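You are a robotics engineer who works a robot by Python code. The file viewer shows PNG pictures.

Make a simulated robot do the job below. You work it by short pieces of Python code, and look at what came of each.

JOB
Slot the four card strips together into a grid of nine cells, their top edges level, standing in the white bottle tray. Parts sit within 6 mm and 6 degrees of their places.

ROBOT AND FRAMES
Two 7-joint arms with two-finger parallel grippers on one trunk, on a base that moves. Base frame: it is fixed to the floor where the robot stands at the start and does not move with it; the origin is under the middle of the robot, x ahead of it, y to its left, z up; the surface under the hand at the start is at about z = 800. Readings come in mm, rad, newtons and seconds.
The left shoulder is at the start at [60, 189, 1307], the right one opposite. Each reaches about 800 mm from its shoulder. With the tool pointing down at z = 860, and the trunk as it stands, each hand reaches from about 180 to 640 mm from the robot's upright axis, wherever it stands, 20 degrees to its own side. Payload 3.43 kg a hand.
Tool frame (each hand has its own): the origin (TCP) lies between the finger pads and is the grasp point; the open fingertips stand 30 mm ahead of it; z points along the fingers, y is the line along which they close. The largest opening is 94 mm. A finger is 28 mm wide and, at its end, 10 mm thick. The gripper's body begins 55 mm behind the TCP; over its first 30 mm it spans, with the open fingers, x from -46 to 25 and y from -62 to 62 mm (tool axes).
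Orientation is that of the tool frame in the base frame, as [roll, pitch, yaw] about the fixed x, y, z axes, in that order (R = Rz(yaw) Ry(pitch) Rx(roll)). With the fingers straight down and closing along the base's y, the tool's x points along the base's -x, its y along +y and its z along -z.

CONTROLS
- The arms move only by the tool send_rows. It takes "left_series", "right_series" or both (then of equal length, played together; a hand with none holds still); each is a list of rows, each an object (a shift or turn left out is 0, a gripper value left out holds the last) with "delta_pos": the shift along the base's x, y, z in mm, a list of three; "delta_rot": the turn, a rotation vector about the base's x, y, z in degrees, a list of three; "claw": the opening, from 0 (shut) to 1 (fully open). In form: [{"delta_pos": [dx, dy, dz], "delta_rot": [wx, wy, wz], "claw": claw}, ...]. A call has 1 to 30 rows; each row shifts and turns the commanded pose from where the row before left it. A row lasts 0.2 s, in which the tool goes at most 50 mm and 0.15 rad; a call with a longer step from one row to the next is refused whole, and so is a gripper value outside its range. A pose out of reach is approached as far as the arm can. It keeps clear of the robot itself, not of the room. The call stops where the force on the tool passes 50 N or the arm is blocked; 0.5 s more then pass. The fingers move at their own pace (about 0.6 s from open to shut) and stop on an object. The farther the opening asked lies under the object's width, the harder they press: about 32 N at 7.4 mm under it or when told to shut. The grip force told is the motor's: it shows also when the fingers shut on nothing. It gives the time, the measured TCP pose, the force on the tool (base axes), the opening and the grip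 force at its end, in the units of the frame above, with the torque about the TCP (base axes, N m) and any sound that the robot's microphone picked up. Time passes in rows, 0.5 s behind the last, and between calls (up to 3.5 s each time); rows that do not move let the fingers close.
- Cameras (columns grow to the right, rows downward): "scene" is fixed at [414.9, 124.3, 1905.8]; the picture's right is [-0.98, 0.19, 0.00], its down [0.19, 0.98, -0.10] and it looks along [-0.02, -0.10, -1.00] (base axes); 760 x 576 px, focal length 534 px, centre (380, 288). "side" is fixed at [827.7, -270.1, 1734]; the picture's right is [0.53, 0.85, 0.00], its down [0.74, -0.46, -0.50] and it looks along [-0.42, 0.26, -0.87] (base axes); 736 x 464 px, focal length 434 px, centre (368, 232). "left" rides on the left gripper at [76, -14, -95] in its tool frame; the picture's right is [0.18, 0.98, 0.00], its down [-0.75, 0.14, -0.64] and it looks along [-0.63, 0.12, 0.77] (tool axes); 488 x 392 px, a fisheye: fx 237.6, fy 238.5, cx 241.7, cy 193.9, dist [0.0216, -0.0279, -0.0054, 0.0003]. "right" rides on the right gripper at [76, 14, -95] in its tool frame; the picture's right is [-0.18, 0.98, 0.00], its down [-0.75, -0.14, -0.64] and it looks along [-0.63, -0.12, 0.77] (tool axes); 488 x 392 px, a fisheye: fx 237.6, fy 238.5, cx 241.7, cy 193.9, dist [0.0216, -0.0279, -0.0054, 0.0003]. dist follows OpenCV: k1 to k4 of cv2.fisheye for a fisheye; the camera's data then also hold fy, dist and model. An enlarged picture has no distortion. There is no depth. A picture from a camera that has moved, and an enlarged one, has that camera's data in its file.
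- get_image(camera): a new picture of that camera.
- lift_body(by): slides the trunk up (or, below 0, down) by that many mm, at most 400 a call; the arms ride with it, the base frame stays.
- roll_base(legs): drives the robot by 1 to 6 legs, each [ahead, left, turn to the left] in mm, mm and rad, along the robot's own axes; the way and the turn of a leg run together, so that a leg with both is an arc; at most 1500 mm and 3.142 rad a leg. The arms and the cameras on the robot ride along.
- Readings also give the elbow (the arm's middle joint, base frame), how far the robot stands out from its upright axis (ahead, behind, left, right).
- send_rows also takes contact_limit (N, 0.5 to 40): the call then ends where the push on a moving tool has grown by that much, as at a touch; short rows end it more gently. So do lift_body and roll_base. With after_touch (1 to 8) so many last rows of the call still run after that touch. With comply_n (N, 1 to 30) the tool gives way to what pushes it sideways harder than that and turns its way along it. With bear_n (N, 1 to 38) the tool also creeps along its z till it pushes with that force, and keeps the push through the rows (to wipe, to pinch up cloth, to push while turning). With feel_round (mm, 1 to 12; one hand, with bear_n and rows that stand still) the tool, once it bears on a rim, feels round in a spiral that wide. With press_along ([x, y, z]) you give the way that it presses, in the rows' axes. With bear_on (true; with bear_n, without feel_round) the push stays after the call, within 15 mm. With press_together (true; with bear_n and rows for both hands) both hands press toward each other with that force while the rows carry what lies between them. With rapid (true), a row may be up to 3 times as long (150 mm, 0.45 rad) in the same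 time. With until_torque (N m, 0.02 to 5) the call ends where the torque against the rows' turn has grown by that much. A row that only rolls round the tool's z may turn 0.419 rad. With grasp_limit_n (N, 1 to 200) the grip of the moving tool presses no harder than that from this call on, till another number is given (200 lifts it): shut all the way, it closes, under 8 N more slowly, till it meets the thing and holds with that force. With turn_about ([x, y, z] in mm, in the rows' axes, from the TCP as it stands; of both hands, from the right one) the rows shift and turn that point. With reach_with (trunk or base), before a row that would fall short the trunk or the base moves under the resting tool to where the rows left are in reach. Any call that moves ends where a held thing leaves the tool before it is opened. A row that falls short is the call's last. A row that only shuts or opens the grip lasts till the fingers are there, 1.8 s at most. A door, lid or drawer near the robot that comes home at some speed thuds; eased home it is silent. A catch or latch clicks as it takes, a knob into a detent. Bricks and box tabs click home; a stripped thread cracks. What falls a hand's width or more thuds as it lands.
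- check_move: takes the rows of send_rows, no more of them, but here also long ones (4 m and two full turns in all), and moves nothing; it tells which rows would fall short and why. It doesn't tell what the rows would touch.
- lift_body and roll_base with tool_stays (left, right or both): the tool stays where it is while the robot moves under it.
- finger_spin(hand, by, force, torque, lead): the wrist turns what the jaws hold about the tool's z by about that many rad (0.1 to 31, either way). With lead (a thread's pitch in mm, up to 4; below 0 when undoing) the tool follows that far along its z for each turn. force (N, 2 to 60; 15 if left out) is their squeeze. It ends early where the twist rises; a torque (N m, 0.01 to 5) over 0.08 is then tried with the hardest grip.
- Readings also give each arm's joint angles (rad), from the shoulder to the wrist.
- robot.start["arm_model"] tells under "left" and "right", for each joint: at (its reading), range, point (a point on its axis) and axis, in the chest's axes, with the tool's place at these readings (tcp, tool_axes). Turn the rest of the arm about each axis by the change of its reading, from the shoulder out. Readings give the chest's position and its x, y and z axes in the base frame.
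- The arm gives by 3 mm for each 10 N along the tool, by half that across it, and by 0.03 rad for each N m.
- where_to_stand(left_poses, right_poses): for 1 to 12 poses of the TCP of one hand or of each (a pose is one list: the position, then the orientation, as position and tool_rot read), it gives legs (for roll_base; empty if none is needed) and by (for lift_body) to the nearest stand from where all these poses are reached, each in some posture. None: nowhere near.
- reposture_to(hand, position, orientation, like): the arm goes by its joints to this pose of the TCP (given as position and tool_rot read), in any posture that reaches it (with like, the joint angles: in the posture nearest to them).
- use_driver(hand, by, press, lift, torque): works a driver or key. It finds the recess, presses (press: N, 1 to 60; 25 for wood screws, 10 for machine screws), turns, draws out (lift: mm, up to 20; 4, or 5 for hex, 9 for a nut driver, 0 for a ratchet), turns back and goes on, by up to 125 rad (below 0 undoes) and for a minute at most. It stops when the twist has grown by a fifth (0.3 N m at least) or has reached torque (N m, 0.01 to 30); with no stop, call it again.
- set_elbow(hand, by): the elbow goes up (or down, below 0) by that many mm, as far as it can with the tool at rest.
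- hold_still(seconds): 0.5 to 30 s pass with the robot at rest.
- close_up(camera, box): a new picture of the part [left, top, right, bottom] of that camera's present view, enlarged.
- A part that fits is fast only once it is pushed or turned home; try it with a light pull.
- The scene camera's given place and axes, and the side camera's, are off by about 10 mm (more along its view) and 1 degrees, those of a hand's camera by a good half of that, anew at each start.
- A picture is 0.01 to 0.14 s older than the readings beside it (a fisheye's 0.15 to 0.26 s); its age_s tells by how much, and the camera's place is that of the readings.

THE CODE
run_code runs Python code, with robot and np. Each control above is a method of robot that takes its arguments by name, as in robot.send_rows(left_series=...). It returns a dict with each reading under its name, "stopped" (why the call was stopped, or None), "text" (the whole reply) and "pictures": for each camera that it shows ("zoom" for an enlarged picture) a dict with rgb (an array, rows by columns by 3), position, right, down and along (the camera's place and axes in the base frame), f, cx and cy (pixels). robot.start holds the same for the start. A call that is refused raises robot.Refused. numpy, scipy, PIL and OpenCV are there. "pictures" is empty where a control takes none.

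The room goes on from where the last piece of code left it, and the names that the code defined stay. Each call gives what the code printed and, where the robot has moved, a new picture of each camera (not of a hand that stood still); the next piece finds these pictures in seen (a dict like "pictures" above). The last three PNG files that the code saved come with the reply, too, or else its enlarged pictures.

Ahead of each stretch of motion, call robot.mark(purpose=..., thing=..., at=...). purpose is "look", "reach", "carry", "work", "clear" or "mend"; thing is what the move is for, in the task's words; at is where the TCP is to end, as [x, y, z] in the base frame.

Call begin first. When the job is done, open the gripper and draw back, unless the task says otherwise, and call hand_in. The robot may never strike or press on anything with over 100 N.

Request:
begin()

```text
The code runs in /workdir/runs/start0.
time: 0.0
left_position: [437.6, 392.5, 1109.2]
left_tool_rot: [3.142, -0.003, 3.141]
left_force: [0.8, -0.2, 0.1]
left_moment: [0.02, -0.02, -0.01]
left_finger_gap: 93.9
left_finger_force: 0.1
left_joint angles: [0.494, 0.675, 0.15, 1.682, 0.0, 0.634, -0.494]
left_elbow: [271.5, 301.4, 1513.9]
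right_position: [350.9, 6.3, 1083.4]
right_tool_rot: [-3.14, -0.002, 3.141]
right_force: [0.1, 0.0, 0.1]
right_moment: [0.02, 0.01, 0.0]
right_finger_gap: 94.0
right_finger_force: 0.2
right_joint angles: [-0.592, 0.48, 0.363, 1.918, 0.0, 0.38, 0.593]
right_elbow: [238.5, -68.1, 1526.4]
trunk travel left (down, up): [-879.0, 111.0]
robot x, y, heading: [-0.6, -2.9, 0.0]
stands out: [492.0, 230.0, 455.0, 278.0]
chest position: [2.1, 1.1, 1305.4]
chest axes: [[1.0, 0.0, -0.0016], [0.0, 1.0, -0.0012], [0.0016, 0.0012, 1.0]]
at 0 s; pictures: scene, right, left, side
```

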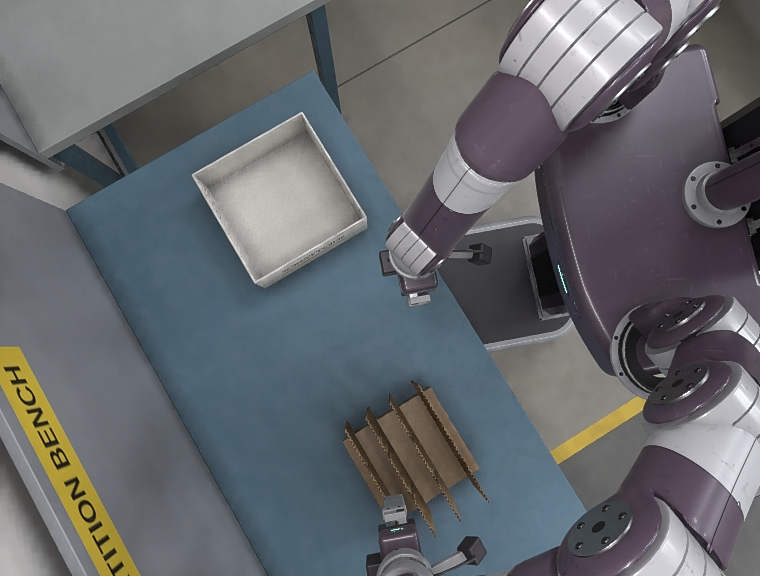

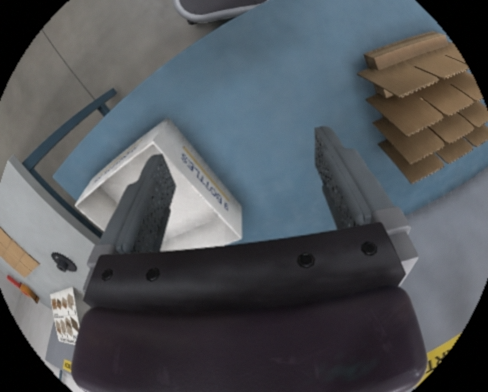

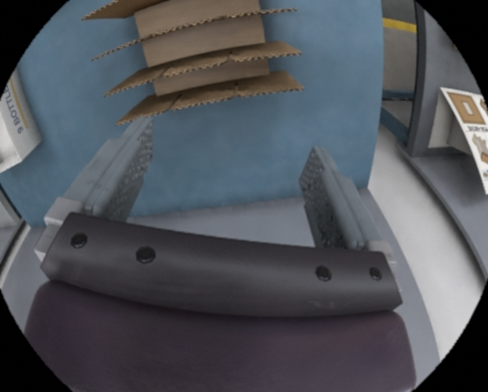

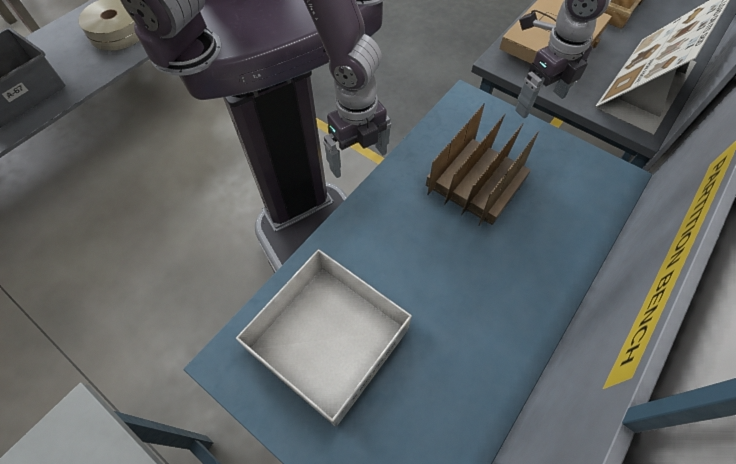

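```python
from PIL import Image
import os
print(os.getcwd())
print(robot.start.keys())
for k,v in robot.start['pictures'].items():
    print(k,{a:b for a,b in v.items() if a!='rgb'})
def save(p,name):
    Image.fromarray(p['rgb']).save(name)
Z={}
def zoom(cam,box,name):
    r=robot.close_up(camera=cam,box=box)
    p=r['pictures']['zoom']; Z[name]=p; save(p,name+'.png'); print(name,p['rgb'].shape,{a:b for a,b in p.items() if a!='rgb'})
    return p
zoom('scene',[325,370,505,550],'s_rack')
zoom('side',[410,90,560,240],'d_rack')
zoom('right',[348,20,488,200],'r_rack')
```

```text
/workdir/runs/start0
dict_keys(['stopped', 'text', 'time', 'left_position', 'left_tool_rot', 'left_force', 'left_moment', 'left_finger_gap', 'left_finger_force', 'left_joint angles', 'left_elbow', 'right_position', 'right_tool_rot', 'right_force', 'right_moment', 'right_finger_gap', 'right_finger_force', 'right_joint angles', 'right_elbow', 'trunk travel left (down, up)', 'robot x, y, heading', 'stands out', 'chest position', 'chest axes', 'pictures', 'arm_model'])
scene {'position': array([ 414.9,  124.3, 1905.8]), 'right': array([-0.9819,  0.1892,  0.    ]), 'down': array([ 0.1883,  0.9772, -0.0981]), 'along': array([-0.0186, -0.0964, -0.9952]), 'f': 533.7, 'cx': 380.0, 'cy': 288.0, 'age_s': 0.061}
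right {'position': array([ 274.8,   22. , 1178.7]), 'right': array([ 1.856e-01,  9.826e-01, -5.000e-04]), 'down': array([ 0.7546, -0.1423,  0.6406]), 'along': array([ 0.6294, -0.1193, -0.7679]), 'f': 237.6, 'cx': 241.7, 'cy': 193.9, 'fy': 238.5, 'dist': array([ 0.0216, -0.0279, -0.0054,  0.0003]), 'model': 'fisheye', 'age_s': 0.199}
left {'position': array([ 362.3,  379. , 1203.4]), 'right': array([-1.846e-01,  9.828e-01, -4.000e-04]), 'down': array([0.7549, 0.1421, 0.6404]), 'along': array([ 0.6294,  0.1179, -0.7681]), 'f': 237.6, 'cx': 241.7, 'cy': 193.9, 'fy': 238.5, 'dist': array([ 0.0216, -0.0279, -0.0054,  0.0003]), 'model': 'fisheye', 'age_s': 0.207}
side {'position': array([ 827.7, -270.1, 1734. ]), 'right': array([0.5284, 0.849 , 0.    ]), 'down': array([ 0.7368, -0.4586, -0.4968]), 'along': array([-0.4217,  0.2625, -0.8679]), 'f': 434.4, 'cx': 368.0, 'cy': 232.0, 'age_s': 0.084}
s_rack (576, 760, 3) {'position': array([ 414.9,  124.3, 1905.8]), 'right': array([-0.9819,  0.1892,  0.    ]), 'down': array([ 0.1883,  0.9772, -0.0981]), 'along': array([-0.0186, -0.0964, -0.9952]), 'f': 1708.0, 'cx': 268.0, 'cy': -262.4, 'age_s': 0.061}
d_rack (464, 736, 3) {'position': array([ 827.7, -270.1, 1734. ]), 'right': array([0.5284, 0.849 , 0.    ]), 'down': array([ 0.7368, -0.4586, -0.4968]), 'along': array([-0.4217,  0.2625, -0.8679]), 'f': 1343.7, 'cx': 6.1, 'cy': 439.3, 'age_s': 0.084}
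r_rack (488, 488, 3) {'position': array([ 274.8,   22. , 1178.7]), 'right': array([ 1.856e-01,  9.826e-01, -5.000e-04]), 'down': array([ 0.7546, -0.1423,  0.6406]), 'along': array([ 0.6294, -0.1193, -0.7679]), 'f': 223.0, 'cx': 9.5, 'cy': 478.1, 'age_s': 0.199}
at 0 s; pictures: s_rack.png, d_rack.png, r_rack.png
```

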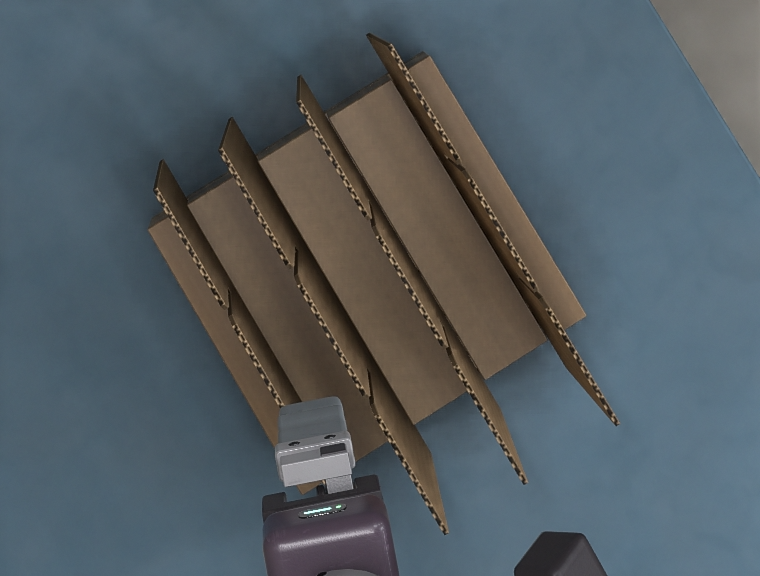

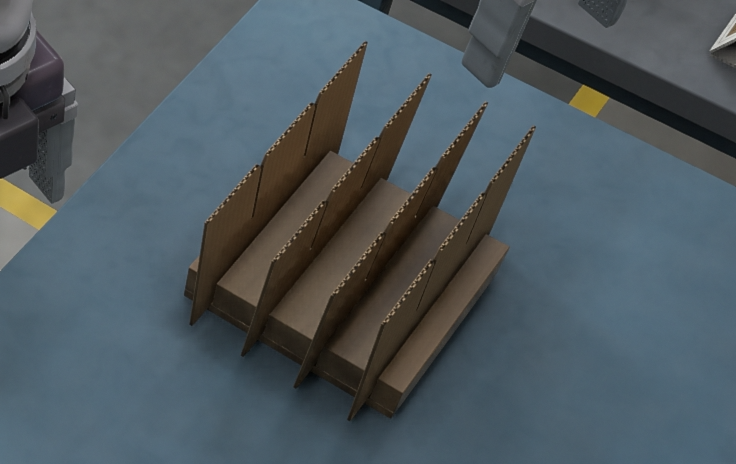

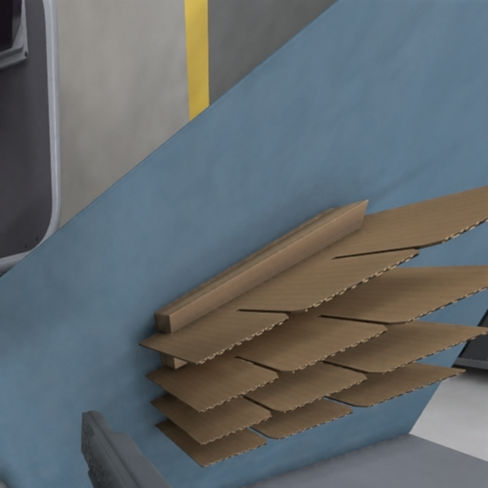

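```python
zoom('scene',[180,100,380,300],'s_tray')
zoom('side',[225,240,425,430],'d_tray')
zoom('side',[590,0,736,120],'d_board')
```

```text
s_tray (576, 760, 3) {'position': array([ 414.9,  124.3, 1905.8]), 'right': array([-0.9819,  0.1892,  0.    ]), 'down': array([ 0.1883,  0.9772, -0.0981]), 'along': array([-0.0186, -0.0964, -0.9952]), 'f': 1537.2, 'cx': 668.0, 'cy': 541.4, 'age_s': 0.061}
d_tray (464, 736, 3) {'position': array([ 827.7, -270.1, 1734. ]), 'right': array([0.5284, 0.849 , 0.    ]), 'down': array([ 0.7368, -0.4586, -0.4968]), 'along': array([-0.4217,  0.2625, -0.8679]), 'f': 1060.8, 'cx': 473.0, 'cy': -19.5, 'age_s': 0.084}
d_board (464, 736, 3) {'position': array([ 827.7, -270.1, 1734. ]), 'right': array([0.5284, 0.849 , 0.    ]), 'down': array([ 0.7368, -0.4586, -0.4968]), 'along': array([-0.4217,  0.2625, -0.8679]), 'f': 1679.7, 'cx': -686.9, 'cy': 897.1, 'age_s': 0.084}
at 0 s; pictures: s_tray.png, d_tray.png, d_board.png
```

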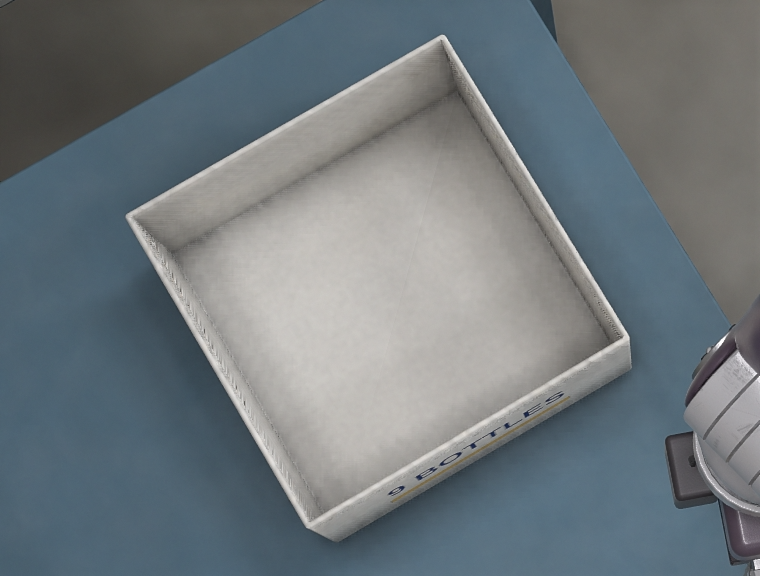

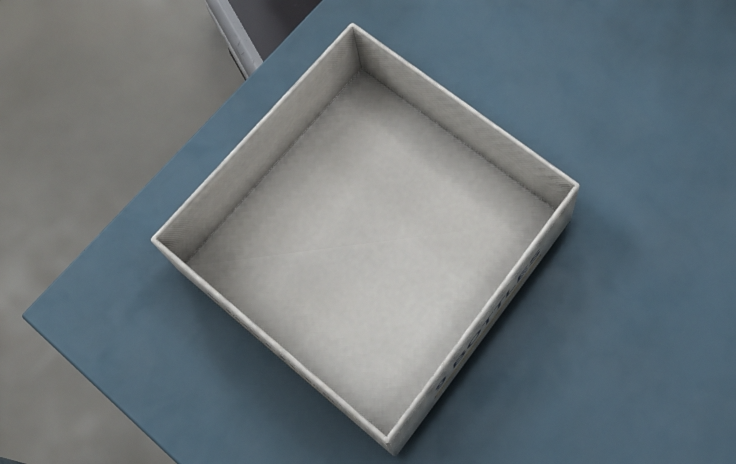

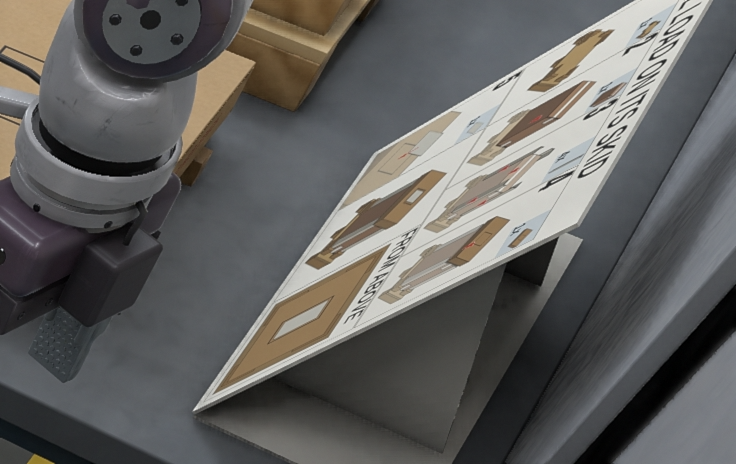

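```python
zoom('left',[70,0,320,140],'l_rack')
zoom('left',[420,70,488,200],'l_board')
zoom('side',[420,95,500,205],'d_rack2')
```

```text
l_rack (488, 488, 3) {'position': array([ 362.3,  379. , 1203.4]), 'right': array([-1.846e-01,  9.828e-01, -4.000e-04]), 'down': array([0.7549, 0.1421, 0.6404]), 'along': array([ 0.6294,  0.1179, -0.7681]), 'f': 268.6, 'cx': 365.9, 'cy': 481.0, 'age_s': 0.207}
l_board (488, 488, 3) {'position': array([ 362.3,  379. , 1203.4]), 'right': array([-1.846e-01,  9.828e-01, -4.000e-04]), 'down': array([0.7549, 0.1421, 0.6404]), 'along': array([ 0.6294,  0.1179, -0.7681]), 'f': 223.0, 'cx': 9.5, 'cy': 478.1, 'age_s': 0.207}
d_rack2 (464, 736, 3) {'position': array([ 827.7, -270.1, 1734. ]), 'right': array([0.5284, 0.849 , 0.    ]), 'down': array([ 0.7368, -0.4586, -0.4968]), 'along': array([-0.4217,  0.2625, -0.8679]), 'f': 1832.3, 'cx': -20.1, 'cy': 577.9, 'age_s': 0.084}
at 0 s; pictures: l_rack.png, l_board.png, d_rack2.png
```

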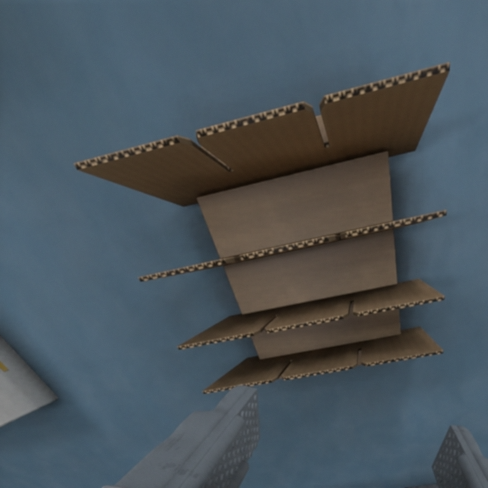

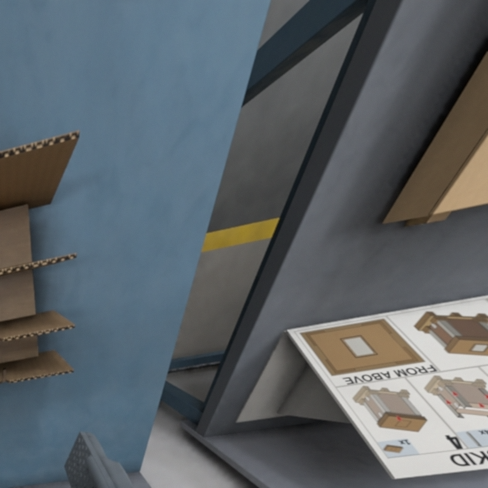

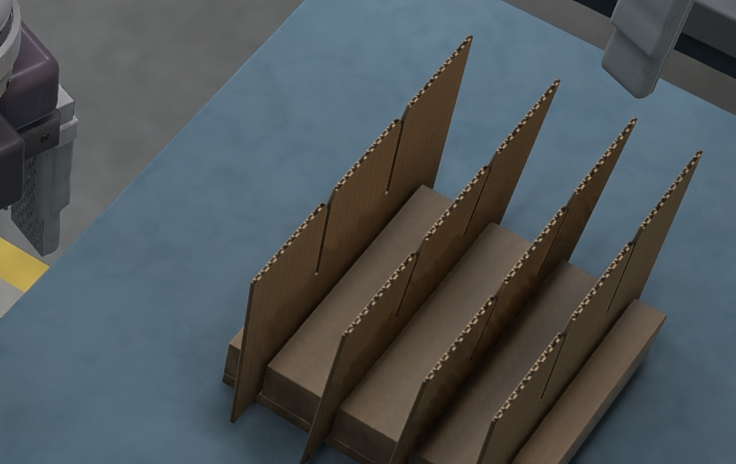

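```python
from scipy.spatial.transform import Rotation as Rot
from scipy.optimize import least_squares
np.set_printoptions(precision=2,suppress=True,linewidth=160)
def ray(p,uv):
    d=p['right']*(uv[0]-p['cx'])/p['f']+p['down']*(uv[1]-p['cy'])/p['f']+p['along']
    return np.array(p['position'],float),d/np.linalg.norm(d)
def tri(obs):
    A=np.zeros((3,3));b=np.zeros(3);R=[]
    for n,uv in obs:
        o,d=ray(Z[n],uv);M=np.eye(3)-np.outer(d,d);A+=M;b+=M@o;R.append((o,M))
    x=np.linalg.solve(A,b)
    return x,np.array([np.linalg.norm(M@(x-o)) for o,M in R])
def onz(n,uv,z):
    o,d=ray(Z[n],uv);return o+d*(z-o[2])/d[2]
O={'A0':[('s_rack',(391,45)),('d_rack2',(253,281)),('l_rack',(77,165))],
'A1':[('s_rack',(618,424)),('d_rack2',(470,37)),('l_rack',(449,67))],
'B0':[('s_rack',(299,102)),('d_rack2',(344,334)),('l_rack',(139,279))],
'B1':[('s_rack',(526,483)),('d_rack2',(558,81)),('l_rack',(446,213))],
'C0':[('s_rack',(222,150)),('d_rack2',(424,381)),('l_rack',(178,348))],
'C1':[('s_rack',(447,533)),('d_rack2',(635,119)),('l_rack',(444,298))],
'D0':[('s_rack',(156,190)),('d_rack2',(494,419)),('l_rack',(203,392))],
'D1':[('d_rack2',(700,152)),('l_rack',(442,351))],
'A0b':[('s_rack',(369,35)),('d_rack2',(233,421))],
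'T1':[('s_tray',(443,36)),('d_tray',(152,239))],
'T2':[('s_tray',(629,337)),('d_tray',(352,24))],
'T3':[('s_tray',(307,527)),('d_tray',(579,185))],
'T4':[('s_tray',(126,216)),('d_tray',(390,445))],
}
P={}
for k,o in O.items():
    P[k],e=tri(o);print(k,P[k],e)
for s in 'ABCD': print(s,np.linalg.norm(P[s+'1']-P[s+'0']),np.degrees(np.arctan2(*(P[s+'1']-P[s+'0'])[[1,0]])))
for a,b in ['12','23','34','41']: d=P['T'+b]-P['T'+a];print(np.linalg.norm(d),np.degrees(np.arctan2(d[1],d[0])))
import json
print(robot.start['arm_model'])
zoom('left',[150,0,250,60],'l_slot')
zoom('scene',[395,375,495,471],'s_A')
zoom('right',[400,30,488,120],'r_slot')
```

```text
A0 [359.14 201.37 947.09] [11.5   8.22  9.85]
A1 [279.85 419.14 947.23] [15.    5.98 11.2 ]
B0 [414.29 220.81 947.2 ] [13.06  7.89 11.49]
B1 [333.62 441.14 942.98] [15.27  4.01 12.97]
C0 [460.91 237.59 945.82] [13.9   7.22 12.44]
C1 [380.19 459.9  939.61] [15.2   2.02 13.95]
D0 [499.8  251.77 945.54] [14.31  6.06 13.65]
D1 [418.46 464.14 940.67] [6.6 6.6]
A0b [362.19 212.93 792.27] [6.55 6.55]
T1 [ 480.15 -358.89  870.68] [4.9 4.9]
T2 [ 391.96 -123.55  870.03] [5.1 5.1]
T3 [629.12 -35.19 874.75] [5.47 5.47]
T4 [ 718.34 -271.31  870.87] [3.43 3.43]
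A 231.75526023009243 110.00658778924235
B 234.6714754823164 110.10952582316989
C 236.59126689617756 109.9540685090958
D 227.46825166591893 110.95602900311273
251.3172543738278 110.54251681543752
253.1262779107195 20.435177536387478
252.4429264276967 -69.29990410242505
253.7810200220944 -159.8119110652963
{'left': {'at': [0.49428, 0.67492, 0.1494, 1.68337, 0.0, 0.63338, -0.49428], 'range': [[-2.25147, 2.25147], [-0.31416, 2.70526], [-0.45379, 1.65806], [0.03491, 2.56563], [-2.86234, 2.86234], [-2.00713, 0.95993], [-3.00197, 3.00197]], 'point': [[58.0, 187.3, -99.3], [57.9, 187.2, 0.7], [145.0, 234.1, 124.9], [268.2, 300.4, 207.5], [338.0, 338.1, 158.5], [434.2, 389.9, 10.6], [434.3, 390.0, -59.4]], 'axis': [[-0.0016, -0.0012, 1.0], [-0.4743, 0.8803, 0.0003], [-0.4743, 0.8803, 0.0003], [-0.4743, 0.8803, 0.0003], [-0.5228, -0.282, 0.8044], [-0.4743, 0.8803, 0.0003], [-0.0022, -0.0015, 1.0]], 'slides': [False, False, False, False, False, False, False], 'tcp': [434.6, 390.3, -194.4], 'tool_axes': [[-1.0, 0.0, -0.0022], [0.0, 1.0, 0.0015], [0.0022, 0.0015, -1.0]]}, 'right': {'at': [-0.59236, 0.48014, 0.3625, 1.91864, -0.00052, 0.37961, 0.59271], 'range': [[-2.25147, 2.25147], [-0.31416, 2.70526], [-0.45379, 1.65806], [0.03491, 2.56563], [-2.86234, 2.86234], [-2.00713, 0.95993], [-3.00197, 3.00197]], 'point': [[58.0, -190.3, -99.7], [57.9, -190.5, 0.3], [118.5, -149.7, 141.2], [235.8, -70.8, 221.3], [289.3, -34.8, 153.9], [346.2, 3.6, -16.7], [346.4, 3.7, -86.7]], 'axis': [[0.0016, 0.0012, -1.0], [-0.5583, 0.8297, 0.0001], [-0.5583, 0.8297, 0.0001], [-0.5583, 0.8297, 0.0001], [0.3095, 0.2084, -0.9278], [-0.5586, 0.8294, 0.0], [0.0023, 0.0015, -1.0]], 'slides': [False, False, False, False, False, False, False], 'tcp': [346.7, 3.9, -221.7], 'tool_axes': [[-1.0, -0.0001, -0.0023],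 [-0.0001, 1.0, 0.0015], [0.0023, 0.0015, -1.0]]}}
l_slot (488, 488, 3) {'position': array([ 362.3,  379. , 1203.4]), 'right': array([-0.18,  0.98, -0.  ]), 'down': array([0.75, 0.14, 0.64]), 'along': array([ 0.63,  0.12, -0.77]), 'f': 827.5, 'cx': 450.4, 'cy': 977.4, 'age_s': 0.207}
s_A (576, 760, 3) {'position': array([ 414.9,  124.3, 1905.8]), 'right': array([-0.98,  0.19,  0.  ]), 'down': array([ 0.19,  0.98, -0.1 ]), 'along': array([-0.02, -0.1 , -1.  ]), 'f': 3202.4, 'cx': -10.0, 'cy': -522.0, 'age_s': 0.061}
r_slot (488, 488, 3) {'position': array([ 274.8,   22. , 1178.7]), 'right': array([ 0.19,  0.98, -0.  ]), 'down': array([ 0.75, -0.14,  0.64]), 'along': array([ 0.63, -0.12, -0.77]), 'f': 276.5, 'cx': -105.2, 'cy': 592.9, 'age_s': 0.199}
at 0 s; pictures: l_slot.png, s_A.png, r_slot.png
```

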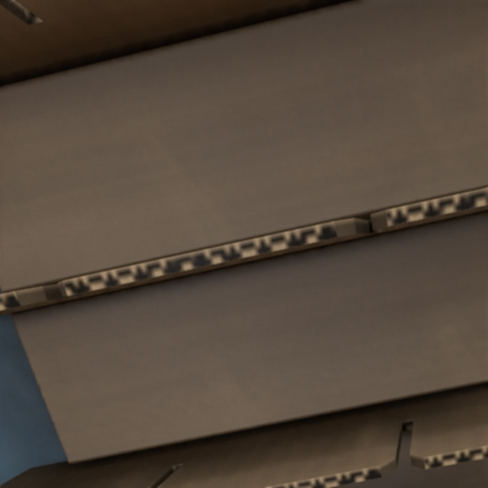

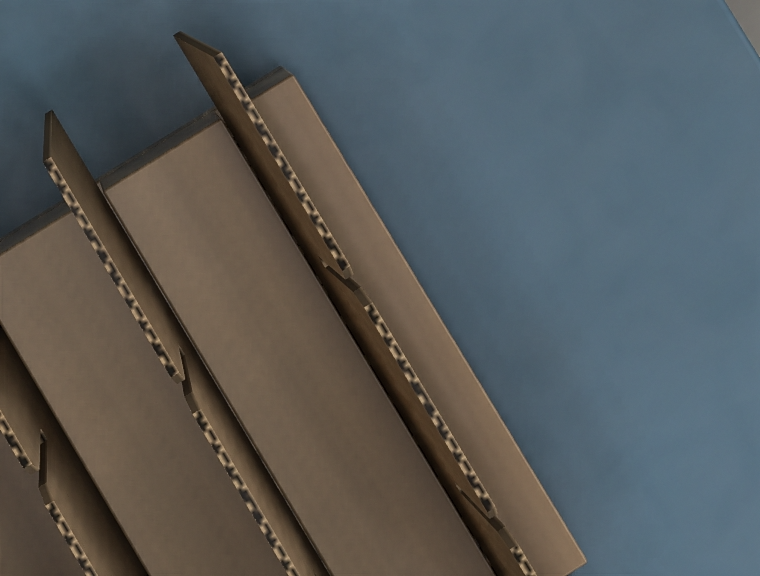

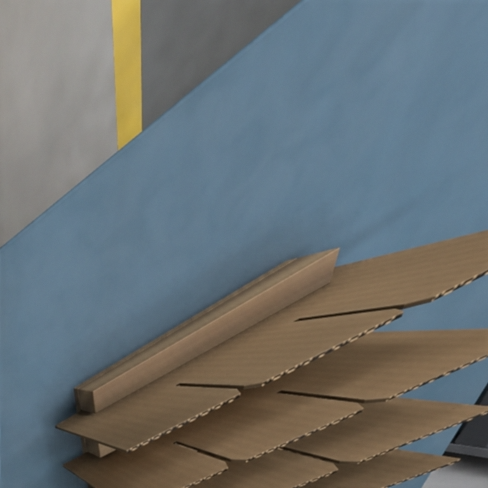

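```python
def zoom(cam,box,name,sv=True):
    r=robot.close_up(camera=cam,box=[int(round(b)) for b in box])
    p=r['pictures']['zoom']; p['cam']=cam; Z[name]=p
    if sv: save(p,name+'.png')
    return p
for n in Z: Z[n]['cam']={'s':'scene','d':'side','l':'left','r':'right'}[n[0]]
zoom('side',[300,108,422,185],'d_rf')
zoom('side',[485,48,607,125],'d_lf')
zoom('left',[100,90,370,260],'l_f')
print({a:b for a,b in Z['l_f'].items() if a!='rgb'})
```

```text
{'position': array([ 362.3,  379. , 1203.4]), 'right': array([-0.18,  0.98, -0.  ]), 'down': array([0.75, 0.14, 0.64]), 'along': array([ 0.63,  0.12, -0.77]), 'f': 354.4, 'cx': 259.4, 'cy': 281.2, 'age_s': 0.207, 'cam': 'left'}
at 0 s; pictures: d_rf.png, d_lf.png, l_f.png
```

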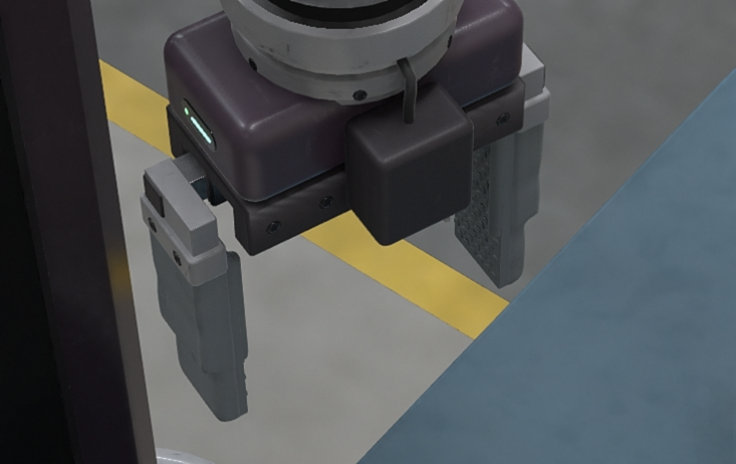

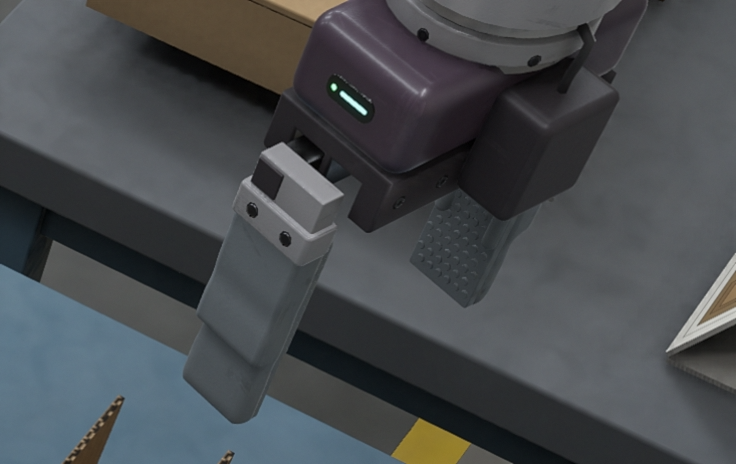

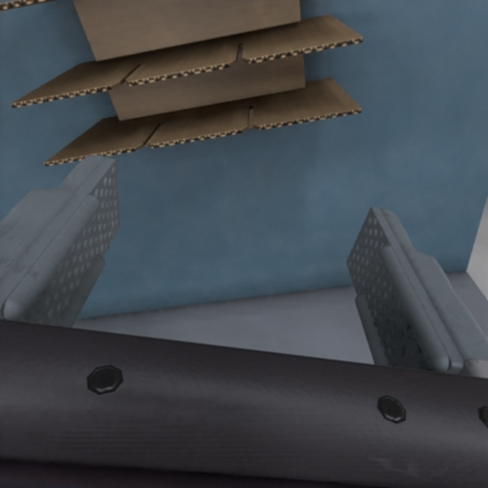

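```python
zoom('scene',[360,230,486,326],'s_rf')
zoom('scene',[340,480,466,576],'s_lf')
zoom('right',[100,90,370,260],'r_f')
```

```text
at 0 s; pictures: s_rf.png, s_lf.png, r_f.png
```

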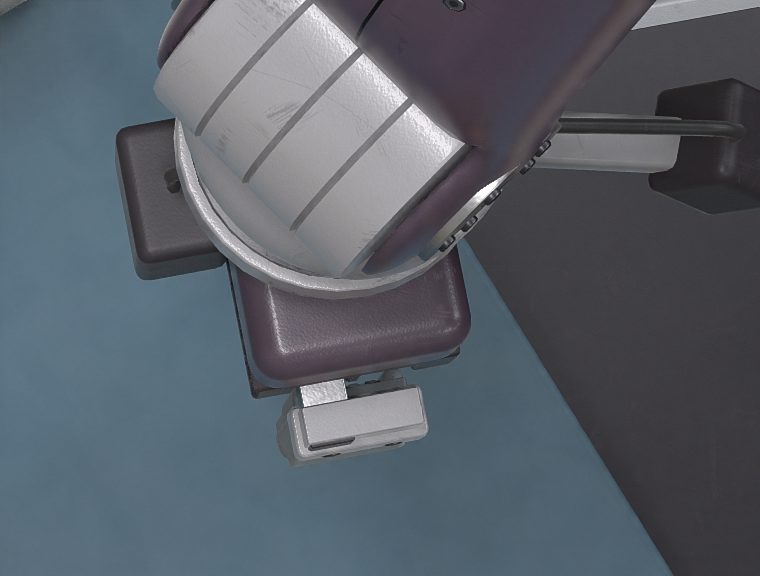

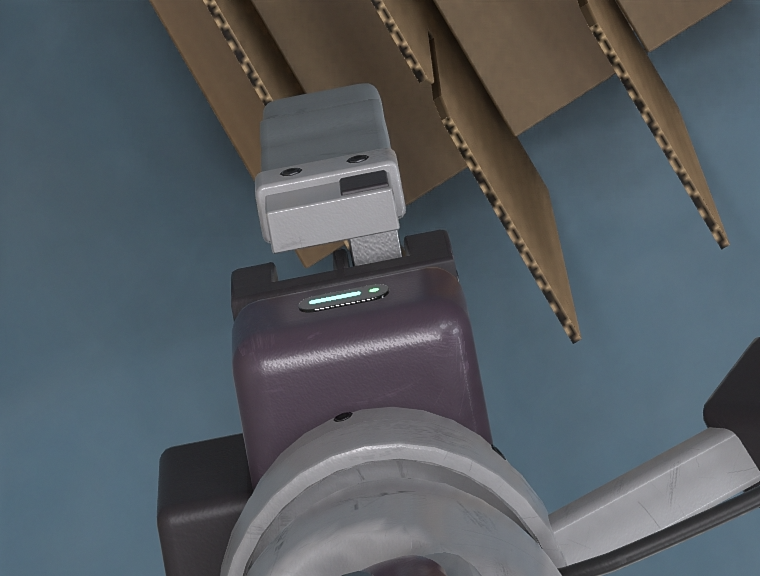

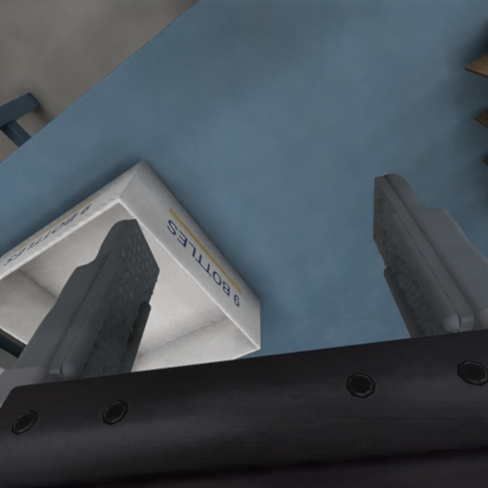

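```python
import cv2
def zc(cam,c,name,k=6,sv=False):
    W,H={'scene':(760,576),'side':(736,464),'left':(488,488),'right':(488,488)}[cam]
    w,h=W/k,H/k
    Hh=392 if cam in('left','right') else H
    x0=min(max(c[0]-w/2,0),W-w);y0=min(max(c[1]-h/2,0),Hh-h)
    return zoom(cam,[x0,y0,x0+w,y0+h],name,sv)
def conv(a,uv,b):
    return ((uv[0]-Z[a]['cx'])/Z[a]['f']*Z[b]['f']+Z[b]['cx'],(uv[1]-Z[a]['cy'])/Z[a]['f']*Z[b]['f']+Z[b]['cy'])
def montage(items,name,r=20,s=5,cols=5):
    # items: (picture name, uv, label); red ticks mark uv; grid ticks every 5 px
    T=[]
    for n,uv,lab in items:
        im=Z[n]['rgb']
        M=np.array([[s,0,-(uv[0]-r)*s],[0,s,-(uv[1]-r)*s]],float)
        t=cv2.warpAffine(im,M,(2*r*s,2*r*s),flags=cv2.INTER_CUBIC).astype(float)
        lo,hi=np.percentile(t,[0.5,99.5]);t=np.clip((t-lo)/(hi-lo+1)*255,0,255).astype(np.uint8).copy()
        c=r*s
        for a,b in [((c-14,c),(c-5,c)),((c+5,c),(c+14,c)),((c,c-14),(c,c-5)),((c,c+5),(c,c+14))]: cv2.line(t,a,b,(255,0,0),1)
        cv2.putText(t,lab,(3,12),0,0.42,(255,255,0),1)
        cv2.rectangle(t,(0,0),(2*c-1,2*c-1),(0,0,0),1)
        T.append(t)
    while len(T)%cols:T.append(np.zeros_like(T[0]))
    Image.fromarray(np.vstack([np.hstack(T[i:i+cols]) for i in range(0,len(T),cols)])).save(name+'.png')
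for c in ['scene','side','left','right']:
    Z[c+'0']=dict(robot.start['pictures'][c]);Z[c+'0']['cam']=c
it=[]
for k,o in O.items():
    for n,uv in o: it.append((n,uv,k+' '+n))
montage(it[:24],'m1',r=16,s=5,cols=6)
montage(it[24:],'m2',r=16,s=5,cols=6)
zoom('right',[60,100,260,260],'r_tray')
```

```text
at 0 s; pictures: m1.png, m2.png, r_tray.png
```

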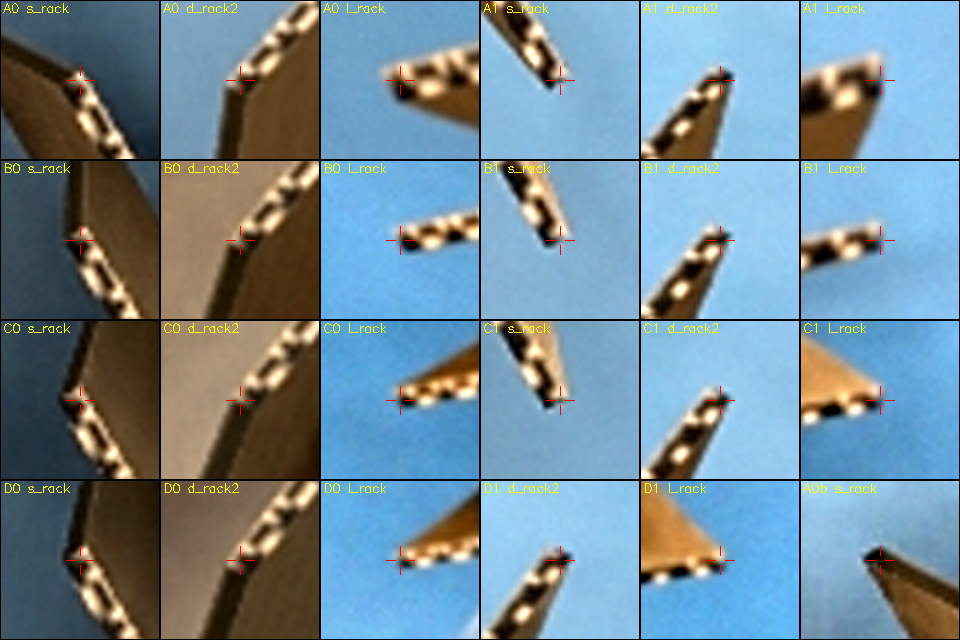

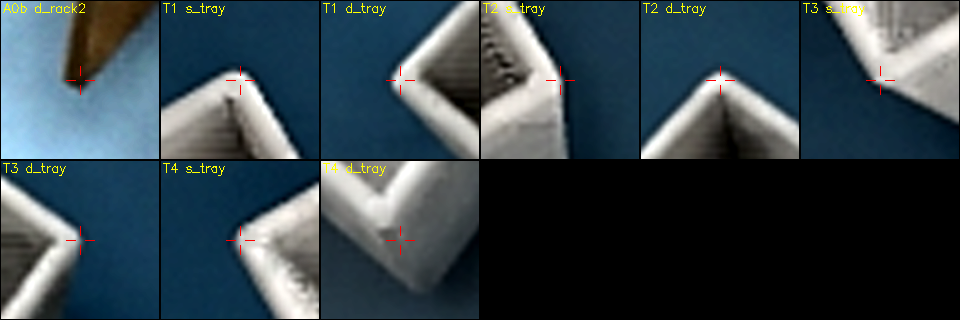

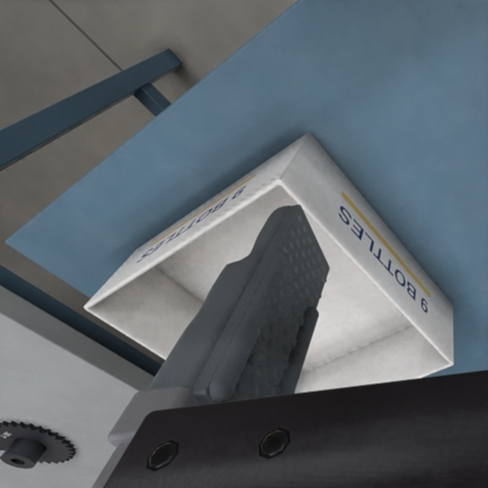

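```python
CAMS=['scene','side','left','right']
CAL={c:np.zeros(6) for c in CAMS}
def campose(p,cal=None):
    c=(cal or CAL)[p['cam']]
    R=np.column_stack([p['right'],p['down'],p['along']]);U,_,Vt=np.linalg.svd(R);R=U@Vt
    return np.array(p['position'])+R@c[3:],R@Rot.from_rotvec(c[:3]).as_matrix()
def proj(n,X,cal=None):
    p=Z[n];o,R=campose(p,cal);q=(np.asarray(X)-o)@R
    return np.stack([p['cx']-0.5+p['f']*q[...,0]/q[...,2],p['cy']-0.5+p['f']*q[...,1]/q[...,2]],-1)
def ray(p,uv):
    o,R=campose(p);d=R@np.array([(uv[0]+0.5-p['cx'])/p['f'],(uv[1]+0.5-p['cy'])/p['f'],1]);return o,d/np.linalg.norm(d)
def pose(r,h): return np.array(r[h+'_position'],float),Rot.from_euler('xyz',r[h+'_tool_rot']).as_matrix()
S0=robot.start
O={'A0':[('s_rack',(390.5,44.5)),('d_rack2',(253,281)),('l_rack',(75,165.5)),('r_rack',(197,365))],
'A1':[('s_rack',(618,424.5)),('d_rack2',(470.5,35.5)),('l_rack',(449,66))],
'B0':[('s_rack',(298.5,101)),('d_rack2',(344,334)),('l_rack',(139,279)),('r_rack',(200,411))],
'B1':[('s_rack',(526,483.5)),('d_rack2',(558,79.5)),('l_rack',(446,212.5))],
'C0':[('s_rack',(221,149)),('d_rack2',(424,381)),('l_rack',(178,348)),('r_rack',(201,444))],
'C1':[('s_rack',(446.5,533.5)),('d_rack2',(635,118)),('l_rack',(444,298))],
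'D0':[('s_rack',(155.5,189)),('d_rack2',(494,419)),('l_rack',(203,392)),('r_rack',(202,467))],
'D1':[('d_rack2',(700,151)),('l_rack',(442,351)),('r_rack',(466,370))],
'A0b':[('s_rack',(368,34)),('d_rack2',(232.5,421.5)),('r_rack',(139,343))],
'B0b':[('s_rack',(300,76)),('d_rack',(243,355)),('r_rack',(146,376))],
'C0b':[('s_rack',(232,119)),('d_rack',(296,387)),('r_rack',(151,403))],
'D0b':[('s_rack',(162,161)),('d_rack',(350,420)),('r_rack',(155,425))],
'A1b':[('l_rack',(415,150)),('s_rack',(569,371))],
'T1':[('s_tray',(442,37)),('d_tray',(153.5,239)),('r_tray',(86,307))],
'T2':[('s_tray',(626,336)),('d_tray',(352,24.5)),('r_tray',(279,180))],
'T3':[('s_tray',(308,524.5)),('d_tray',(577,185)),('r_tray',(451,365))],
'T4':[('s_tray',(127.5,216.5)),('d_tray',(387,440))],
'T2b':[('s_tray',(631,367)),('r_tray',(308,132))],
'T3b':[('s_tray',(337,543)),('r_tray',(453,307))],
'tab':[('d_tray',(22,316)),('r_tray',(5,242)),('scene0',(313,72))],
}
# tool features: (picture, uv, hand, reading, kind, sx, sy, sigma)
TF=[]
def tf(n,uv,h,r,kind,sx,sy,sg): TF.append((n,uv,pose(r,h),r[h+'_finger_gap'],kind,sx,sy,sg))
tf('d_rf',(153,224),'right',S0,'scr',1,-1,2);tf('d_rf',(178,258),'right',S0,'scr',-1,-1,2)
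tf('d_lf',(252,209),'left',S0,'scr',1,-1,2);tf('d_lf',(285,239),'left',S0,'scr',-1,-1,2)
tf('s_lf',(357,159),'left',S0,'scr',1,-1,2);tf('s_lf',(291,172),'left',S0,'scr',-1,-1,2)
tf('s_rf',(392,444),'right',S0,'scr',1,1,2.5);tf('s_rf',(333,455),'right',S0,'scr',-1,1,2.5)
for uv,sx,sy in [((116,158),1,-1),((118,222),-1,-1),((371,208),1,1),((347,262),-1,1)]: tf('l_f',uv,'left',S0,'tip',sx,sy,1.5)
for uv,sx,sy in [((136,219),1,-1),((159,270),-1,-1),((375,178),1,1),((373,237),-1,1)]: tf('r_f',uv,'right',S0,'tip',sx,sy,1.5)
tf('d_lf',(410,261),'left',S0,'tip',1,1,3);tf('d_lf',(467,307),'left',S0,'tip',-1,1,3)
tf('d_rf',(503,288),'right',S0,'tip',-1,1,4);tf('d_rf',(247,412),'right',S0,'tip',-1,-1,4)
tf('l_f',(105,379),'left',S0,'bs',1,-1,1);tf('l_f',(392,409),'left',S0,'bs',1,1,1)
tf('r_f',(116,412),'right',S0,'bs',1,-1,1);tf('r_f',(361,384),'right',S0,'bs',1,1,1)
tf('d_rf',(326,202),'right',S0,'bs',-1,-1,2);tf('d_lf',(442,181),'left',S0,'bs',-1,-1,2)
tf('r_f',(24,422),'right',S0,'bo',1,-1,1);tf('r_f',(474,372),'right',S0,'bo',1,1,1)
tf('d_rf',(274,228),'right',S0,'bo',-1,-1,2);tf('d_rf',(503,119),'right',S0,'bo',-1,1,2);tf('d_lf',(400,203),'left',S0,'bo',-1,-1,2)
G0=np.array([8,16,-45, 13,0,30, 20,30,-62, 20,48,-62.]);GS=np.array([5,8,15, 1.5,1,1, 8,10,10, 8,10,10.])
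def toolpt(G,kind,sx,sy,gap):
    i={'scr':0,'tip':3,'bs':6,'bo':9}[kind];g=G[i:i+3]
    return np.array([sx*g[0],sy*(g[1]+(gap/2 if i<6 else 0)),g[2]])
def BA(verbose=True):
    global CAL,G
    keys=list(O)
    def unpack(x): return {c:x[6*i:6*i+6] for i,c in enumerate(CAMS)},x[24:36],{k:x[36+3*i:39+3*i] for i,k in enumerate(keys)}
    def res(x,lab=None):
        cal,G,Q=unpack(x);r=[]
        for c in CAMS:
            s=1 if c in('scene','side') else .55
            r+=list(cal[c][:3]/(0.0175*s))+list(cal[c][3:]/(np.array([10,10,18])*s))
        r+=list((G-G0)/GS)+[(G[6]-G[9])/.1,(G[8]-G[11])/.1]
        for k in keys:
            for n,uv in O[k]:
                e=proj(n,Q[k],cal)-uv;r+=list(e)
                if lab is not None: lab.append((k,n,e))
        for n,uv,(p,R),gap,kind,sx,sy,sg in TF:
            e=proj(n,p+R@toolpt(G,kind,sx,sy,gap),cal)-uv;r+=list(e/sg)
            if lab is not None: lab.append((kind,n,e))
        for grp in [['A0','A1','B0','B1','C0','C1','D0','D1'],['T1','T2','T3','T4'],['A0b','B0b','C0b','D0b','A1b'],['T2b','T3b','tab']]:
            z=np.array([Q[k][2] for k in grp]);r+=list((z-z.mean())/.3)
        return np.array(r)
    x0=np.concatenate([CAL[c] for c in CAMS]+[G0]+[tri(O[k])[0] for k in keys])
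    s=least_squares(res,x0,loss='soft_l1',f_scale=1.5,x_scale='jac',max_nfev=25)
    CAL,G,Q=unpack(s.x);P.update(Q);lab=[];res(s.x,lab)
    if verbose:
        for c in CAMS: print(c,np.degrees(CAL[c][:3]),CAL[c][3:])
        print(G,'cost',s.cost)
        for k,n,e in lab:
            if np.linalg.norm(e)>2: print('  big',k,n,e)
    return s
s=BA()
for k in O: print(k,P[k])
for s_ in 'ABCD': print(s_,np.linalg.norm(P[s_+'1']-P[s_+'0']),np.degrees(np.arctan2(*(P[s_+'1']-P[s_+'0'])[[1,0]])),P[s_+'0']-P[s_+'0b'])
for a,b in ['12','23','34','41']: d=P['T'+b]-P['T'+a];print(np.linalg.norm(d),np.degrees(np.arctan2(d[1],d[0])))
```

```text
scene [ 0.51  0.28 -0.56] [-8.17 -6.09 16.42]
side [ 0.05 -0.29 -0.1 ] [ 5.28 -0.46  9.35]
left [-0.06  0.96 -0.41] [3.26 4.38 5.19]
right [-0.11  0.58 -0.04] [-1.99  1.05 -1.69]
[  7.45  16.47 -48.35  13.35   0.9   30.07  24.39  21.34 -63.86  24.41  39.01 -63.86] cost 27.48317753564281
  big scr s_rf [-3.87 -0.38]
  big tip l_f [1.33 2.  ]
  big tip d_rf [-3.13  0.8 ]
  big bs d_rf [ 2.31 -0.15]
  big bo d_rf [ 1.57 -1.47]
A0 [361.75 195.   940.5 ]
A1 [279.16 414.55 940.4 ]
B0 [416.5  215.78 940.39]
B1 [333.86 435.34 940.38]
C0 [463.15 233.19 940.31]
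C1 [380.56 452.82 940.4 ]
D0 [501.72 248.01 940.43]
D1 [418.66 467.27 940.37]
A0b [366.03 196.87 811.31]
B0b [412.79 214.78 811.36]
C0b [459.37 232.77 811.33]
D0b [506.24 250.06 811.3 ]
A1b [283.33 418.4  811.35]
T1 [ 484.69 -355.26  888.55]
T2 [ 398.26 -128.77  888.56]
T3 [625.96 -42.45 888.65]
T4 [ 712.23 -269.19  888.6 ]
T2b [ 396.88 -128.4   798.77]
T3b [626.45 -39.89 798.82]
tab [ 450.37 -487.05  798.74]
A 234.57494902720796 110.61374711042413 [ -4.28  -1.87 129.19]
B 234.60340545907934 110.62679327991376 [  3.71   1.   129.03]
C 234.6465577814547 110.60788050966839 [  3.78   0.42 128.99]
D 234.46295968714625 110.74784975376818 [ -4.52  -2.04 129.13]
242.4224480112073 110.88825897781814
243.5148765871377 20.760203801560284
242.59533398258804 -69.1698539564971
243.26925874670258 -159.2806139435233
at 0 s; pictures: none, as the robot has not moved
```

```python
def onplane(n,uv,p0,nn):
    o,d=ray(Z[n],uv);return o+d*((p0-o)@nn)/(d@nn)
lA=(P['A1']-P['A0']);lA/=np.linalg.norm(lA);cA=(P['A0']+P['A1'])/2
for uv in [(221,55),(348,274),(366,305),(491,514),(514,549)]: print((onz('s_A',uv,940.4)-cA)@lA)
cB=(P['B0']+P['B1'])/2
for uv in [(19,298),(46,292),(63,289),(337,229),(371,222),(386,218)]: print('B',(onz('l_slot',uv,940.4)-cB)@lA)
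hA=P['A0']-P['A0b'];nA=np.cross(lA,hA);nA/=np.linalg.norm(nA);hA=np.cross(nA,lA)
def rectify(n,p0,ex,ey,xr,yr,s=4):
    xs=np.arange(xr[0],xr[1],1/s);ys=np.arange(yr[1],yr[0],-1/s)
    X=p0+xs[None,:,None]*ex+ys[:,None,None]*ey
    uv=proj(n,X).astype(np.float32)
    return cv2.remap(Z[n]['rgb'],uv[...,0],uv[...,1],cv2.INTER_CUBIC)
zc('side',(458,150),'d_A')
ims=[rectify(n,cA,lA,hA,(-125,125),(-80,8)) for n in ['l_rack','d_A','r_slot']]
Image.fromarray(np.clip(np.vstack(ims)*1.7,0,255).astype(np.uint8)).save('rect.png')
AM=robot.start['arm_model']
def chest(r): return np.array(r['chest position']),np.array(r['chest axes']).T
def fk(h,q,ch=None,pts=False):
    m=AM[h];R=np.eye(3);t=np.zeros(3);PP=[]
    for i in range(7):
        a=np.array(m['axis'][i]);a=a/np.linalg.norm(a);p=np.array(m['point'][i]);PP.append(R@p+t)
        Ri=Rot.from_rotvec(a*(q[i]-m['at'][i])).as_matrix();t=t+R@(p-Ri@p);R=R@Ri
    cp,cR=ch or chest(S0)
    out=(cp+cR@(R@np.array(m['tcp'])+t),cR@R@np.array(m['tool_axes']).T)
    return out+([cp+cR@p for p in PP],) if pts else out
for h in ['left','right']: print(fk(h,S0[h+'_joint angles'])[0],S0[h+'_position'])
def ik(h,p,R,q0,ch=None):
    rg=np.array(AM[h]['range']);q0=np.clip(q0,rg[:,0]+.031,rg[:,1]-.031)
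    def f(q):
        a,b=fk(h,q,ch);return np.r_[a-p,300*Rot.from_matrix(b@R.T).as_rotvec(),1.0*(q-q0)]
    s=least_squares(f,q0,bounds=(rg[:,0]+.03,rg[:,1]-.03),max_nfev=60)
    return s.x,np.linalg.norm(s.fun[:6])
def Rz(a): return Rot.from_euler('z',a,degrees=True).as_matrix()
def Rax(ax,a): return Rot.from_rotvec(np.array(ax,float)/np.linalg.norm(ax)*np.radians(a)).as_matrix()
RD=np.diag([-1.,1,-1]);TH=20.8
U=Rz(TH)[:,0];V=Rz(TH)[:,1];EZ=np.array([0,0,1.])
TC=np.mean([P['T%d'%i] for i in (1,2,3,4)],0);TC[2]=0;print(TC)
qL=np.array(S0['left_joint angles']);qR=np.array(S0['right_joint angles'])
for z in (915,1050):
  for dv in(-39,39): print('R U',z,dv,ik('right',TC+V*dv+EZ*z,Rz(TH)@RD,qR))
for z in (920,1020):
  for du in(-39,39):
    for dv,tl in [(0,0),(80,0),(80,20),(80,30)]:
        print('L L',z,du,dv,tl,ik('left',TC+U*du+V*dv+EZ*z,Rax(U,-tl)@Rz(TH)@RD,qL))
```

```text
-117.00516703786259
-44.382796292488095
-34.1807951013158
34.62476851144008
46.366725031277824
B -45.52062733369163
B -38.512566352323695
B -34.18993503148176
B 34.050711628528
B 42.1929821331102
B 45.79803407518641
[ 436.64  391.16 1109.86] [437.6, 392.5, 1109.2]
[ 348.54    4.69 1083.14] [350.9, 6.3, 1083.4]
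[ 555.28 -198.92    0.  ]
R U 915 -39 (array([ 0.09,  1.4 ,  0.09,  0.99, -0.  ,  0.66, -0.45]), np.float64(0.01803332764801068))
R U 915 39 (array([-0.06,  1.29,  0.17,  1.15, -0.  ,  0.54, -0.31]), np.float64(0.013368354999365542))
R U 1050 -39 (array([ 0.09,  1.03,  0.11,  1.21, -0.  ,  0.79, -0.45]), np.float64(0.01309783892259392))
R U 1050 39 (array([-0.06,  0.93,  0.17,  1.36, -0.  ,  0.69, -0.31]), np.float64(0.010249653648271526))
L L 920 -39 0 0 (array([-0.72,  1.77, -0.22,  0.57,  0.  ,  0.93,  1.08]), np.float64(39.01438776592658))
L L 920 -39 80 0 (array([-0.65,  1.55, -0.05,  0.82,  0.  ,  0.82,  1.01]), np.float64(0.0227280955514818))
L L 920 -39 80 20 (array([-0.57,  1.33,  0.11,  1.17,  0.71,  0.32,  0.28]), np.float64(0.008173578912757454))
L L 920 -39 80 30 (array([-0.53,  1.13,  0.58,  0.93,  1.33,  0.33, -0.36]), np.float64(0.02207183339519261))
L L 920 39 0 0 (array([-0.61,  1.8 , -0.22,  0.49,  0.  ,  0.93,  0.98]), np.float64(69.54448801057995))
L L 920 39 80 0 (array([-0.54,  1.75, -0.22,  0.63,  0.  ,  0.93,  0.9 ]), np.float64(21.314276251387213))
L L 920 39 80 20 (array([-0.45,  1.55, -0.04,  0.86,  0.46,  0.56,  0.45]), np.float64(0.01992311657554794))
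L L 920 39 80 30 (array([-0.41,  1.47,  0.08,  0.94,  0.96,  0.45, -0.07]), np.float64(0.007823946926677603))
L L 1020 -39 0 0 (array([-0.72,  1.48, -0.22,  0.86,  0.  ,  0.93,  1.08]), np.float64(35.172712061036734))
L L 1020 -39 80 0 (array([-0.65,  1.25, -0.01,  1.04,  0.  ,  0.86,  1.01]), np.float64(0.015363836716162815))
L L 1020 -39 80 20 (array([-0.57,  1.06,  0.1 ,  1.37,  0.57,  0.38,  0.43]), np.float64(0.00910908337486202))
L L 1020 -39 80 30 (array([-0.53,  0.89,  0.44,  1.27,  1.21,  0.34, -0.23]), np.float64(0.016728254886074823))
L L 1020 39 0 0 (array([-0.61,  1.53, -0.22,  0.74,  0.  ,  0.93,  0.98]), np.float64(62.47305115439668))
L L 1020 39 80 0 (array([-0.54,  1.45, -0.22,  0.93,  0.  ,  0.93,  0.9 ]), np.float64(19.460899223136238))
L L 1020 39 80 20 (array([-0.45,  1.25, -0.  ,  1.08,  0.43,  0.6 ,  0.48]), np.float64(0.01272008363666966))
L L 1020 39 80 30 (array([-0.41,  1.17,  0.1 ,  1.17,  0.89,  0.48,  0.02]), np.float64(0.0052648607431535046))
at 0 s; pictures: rect.png
```

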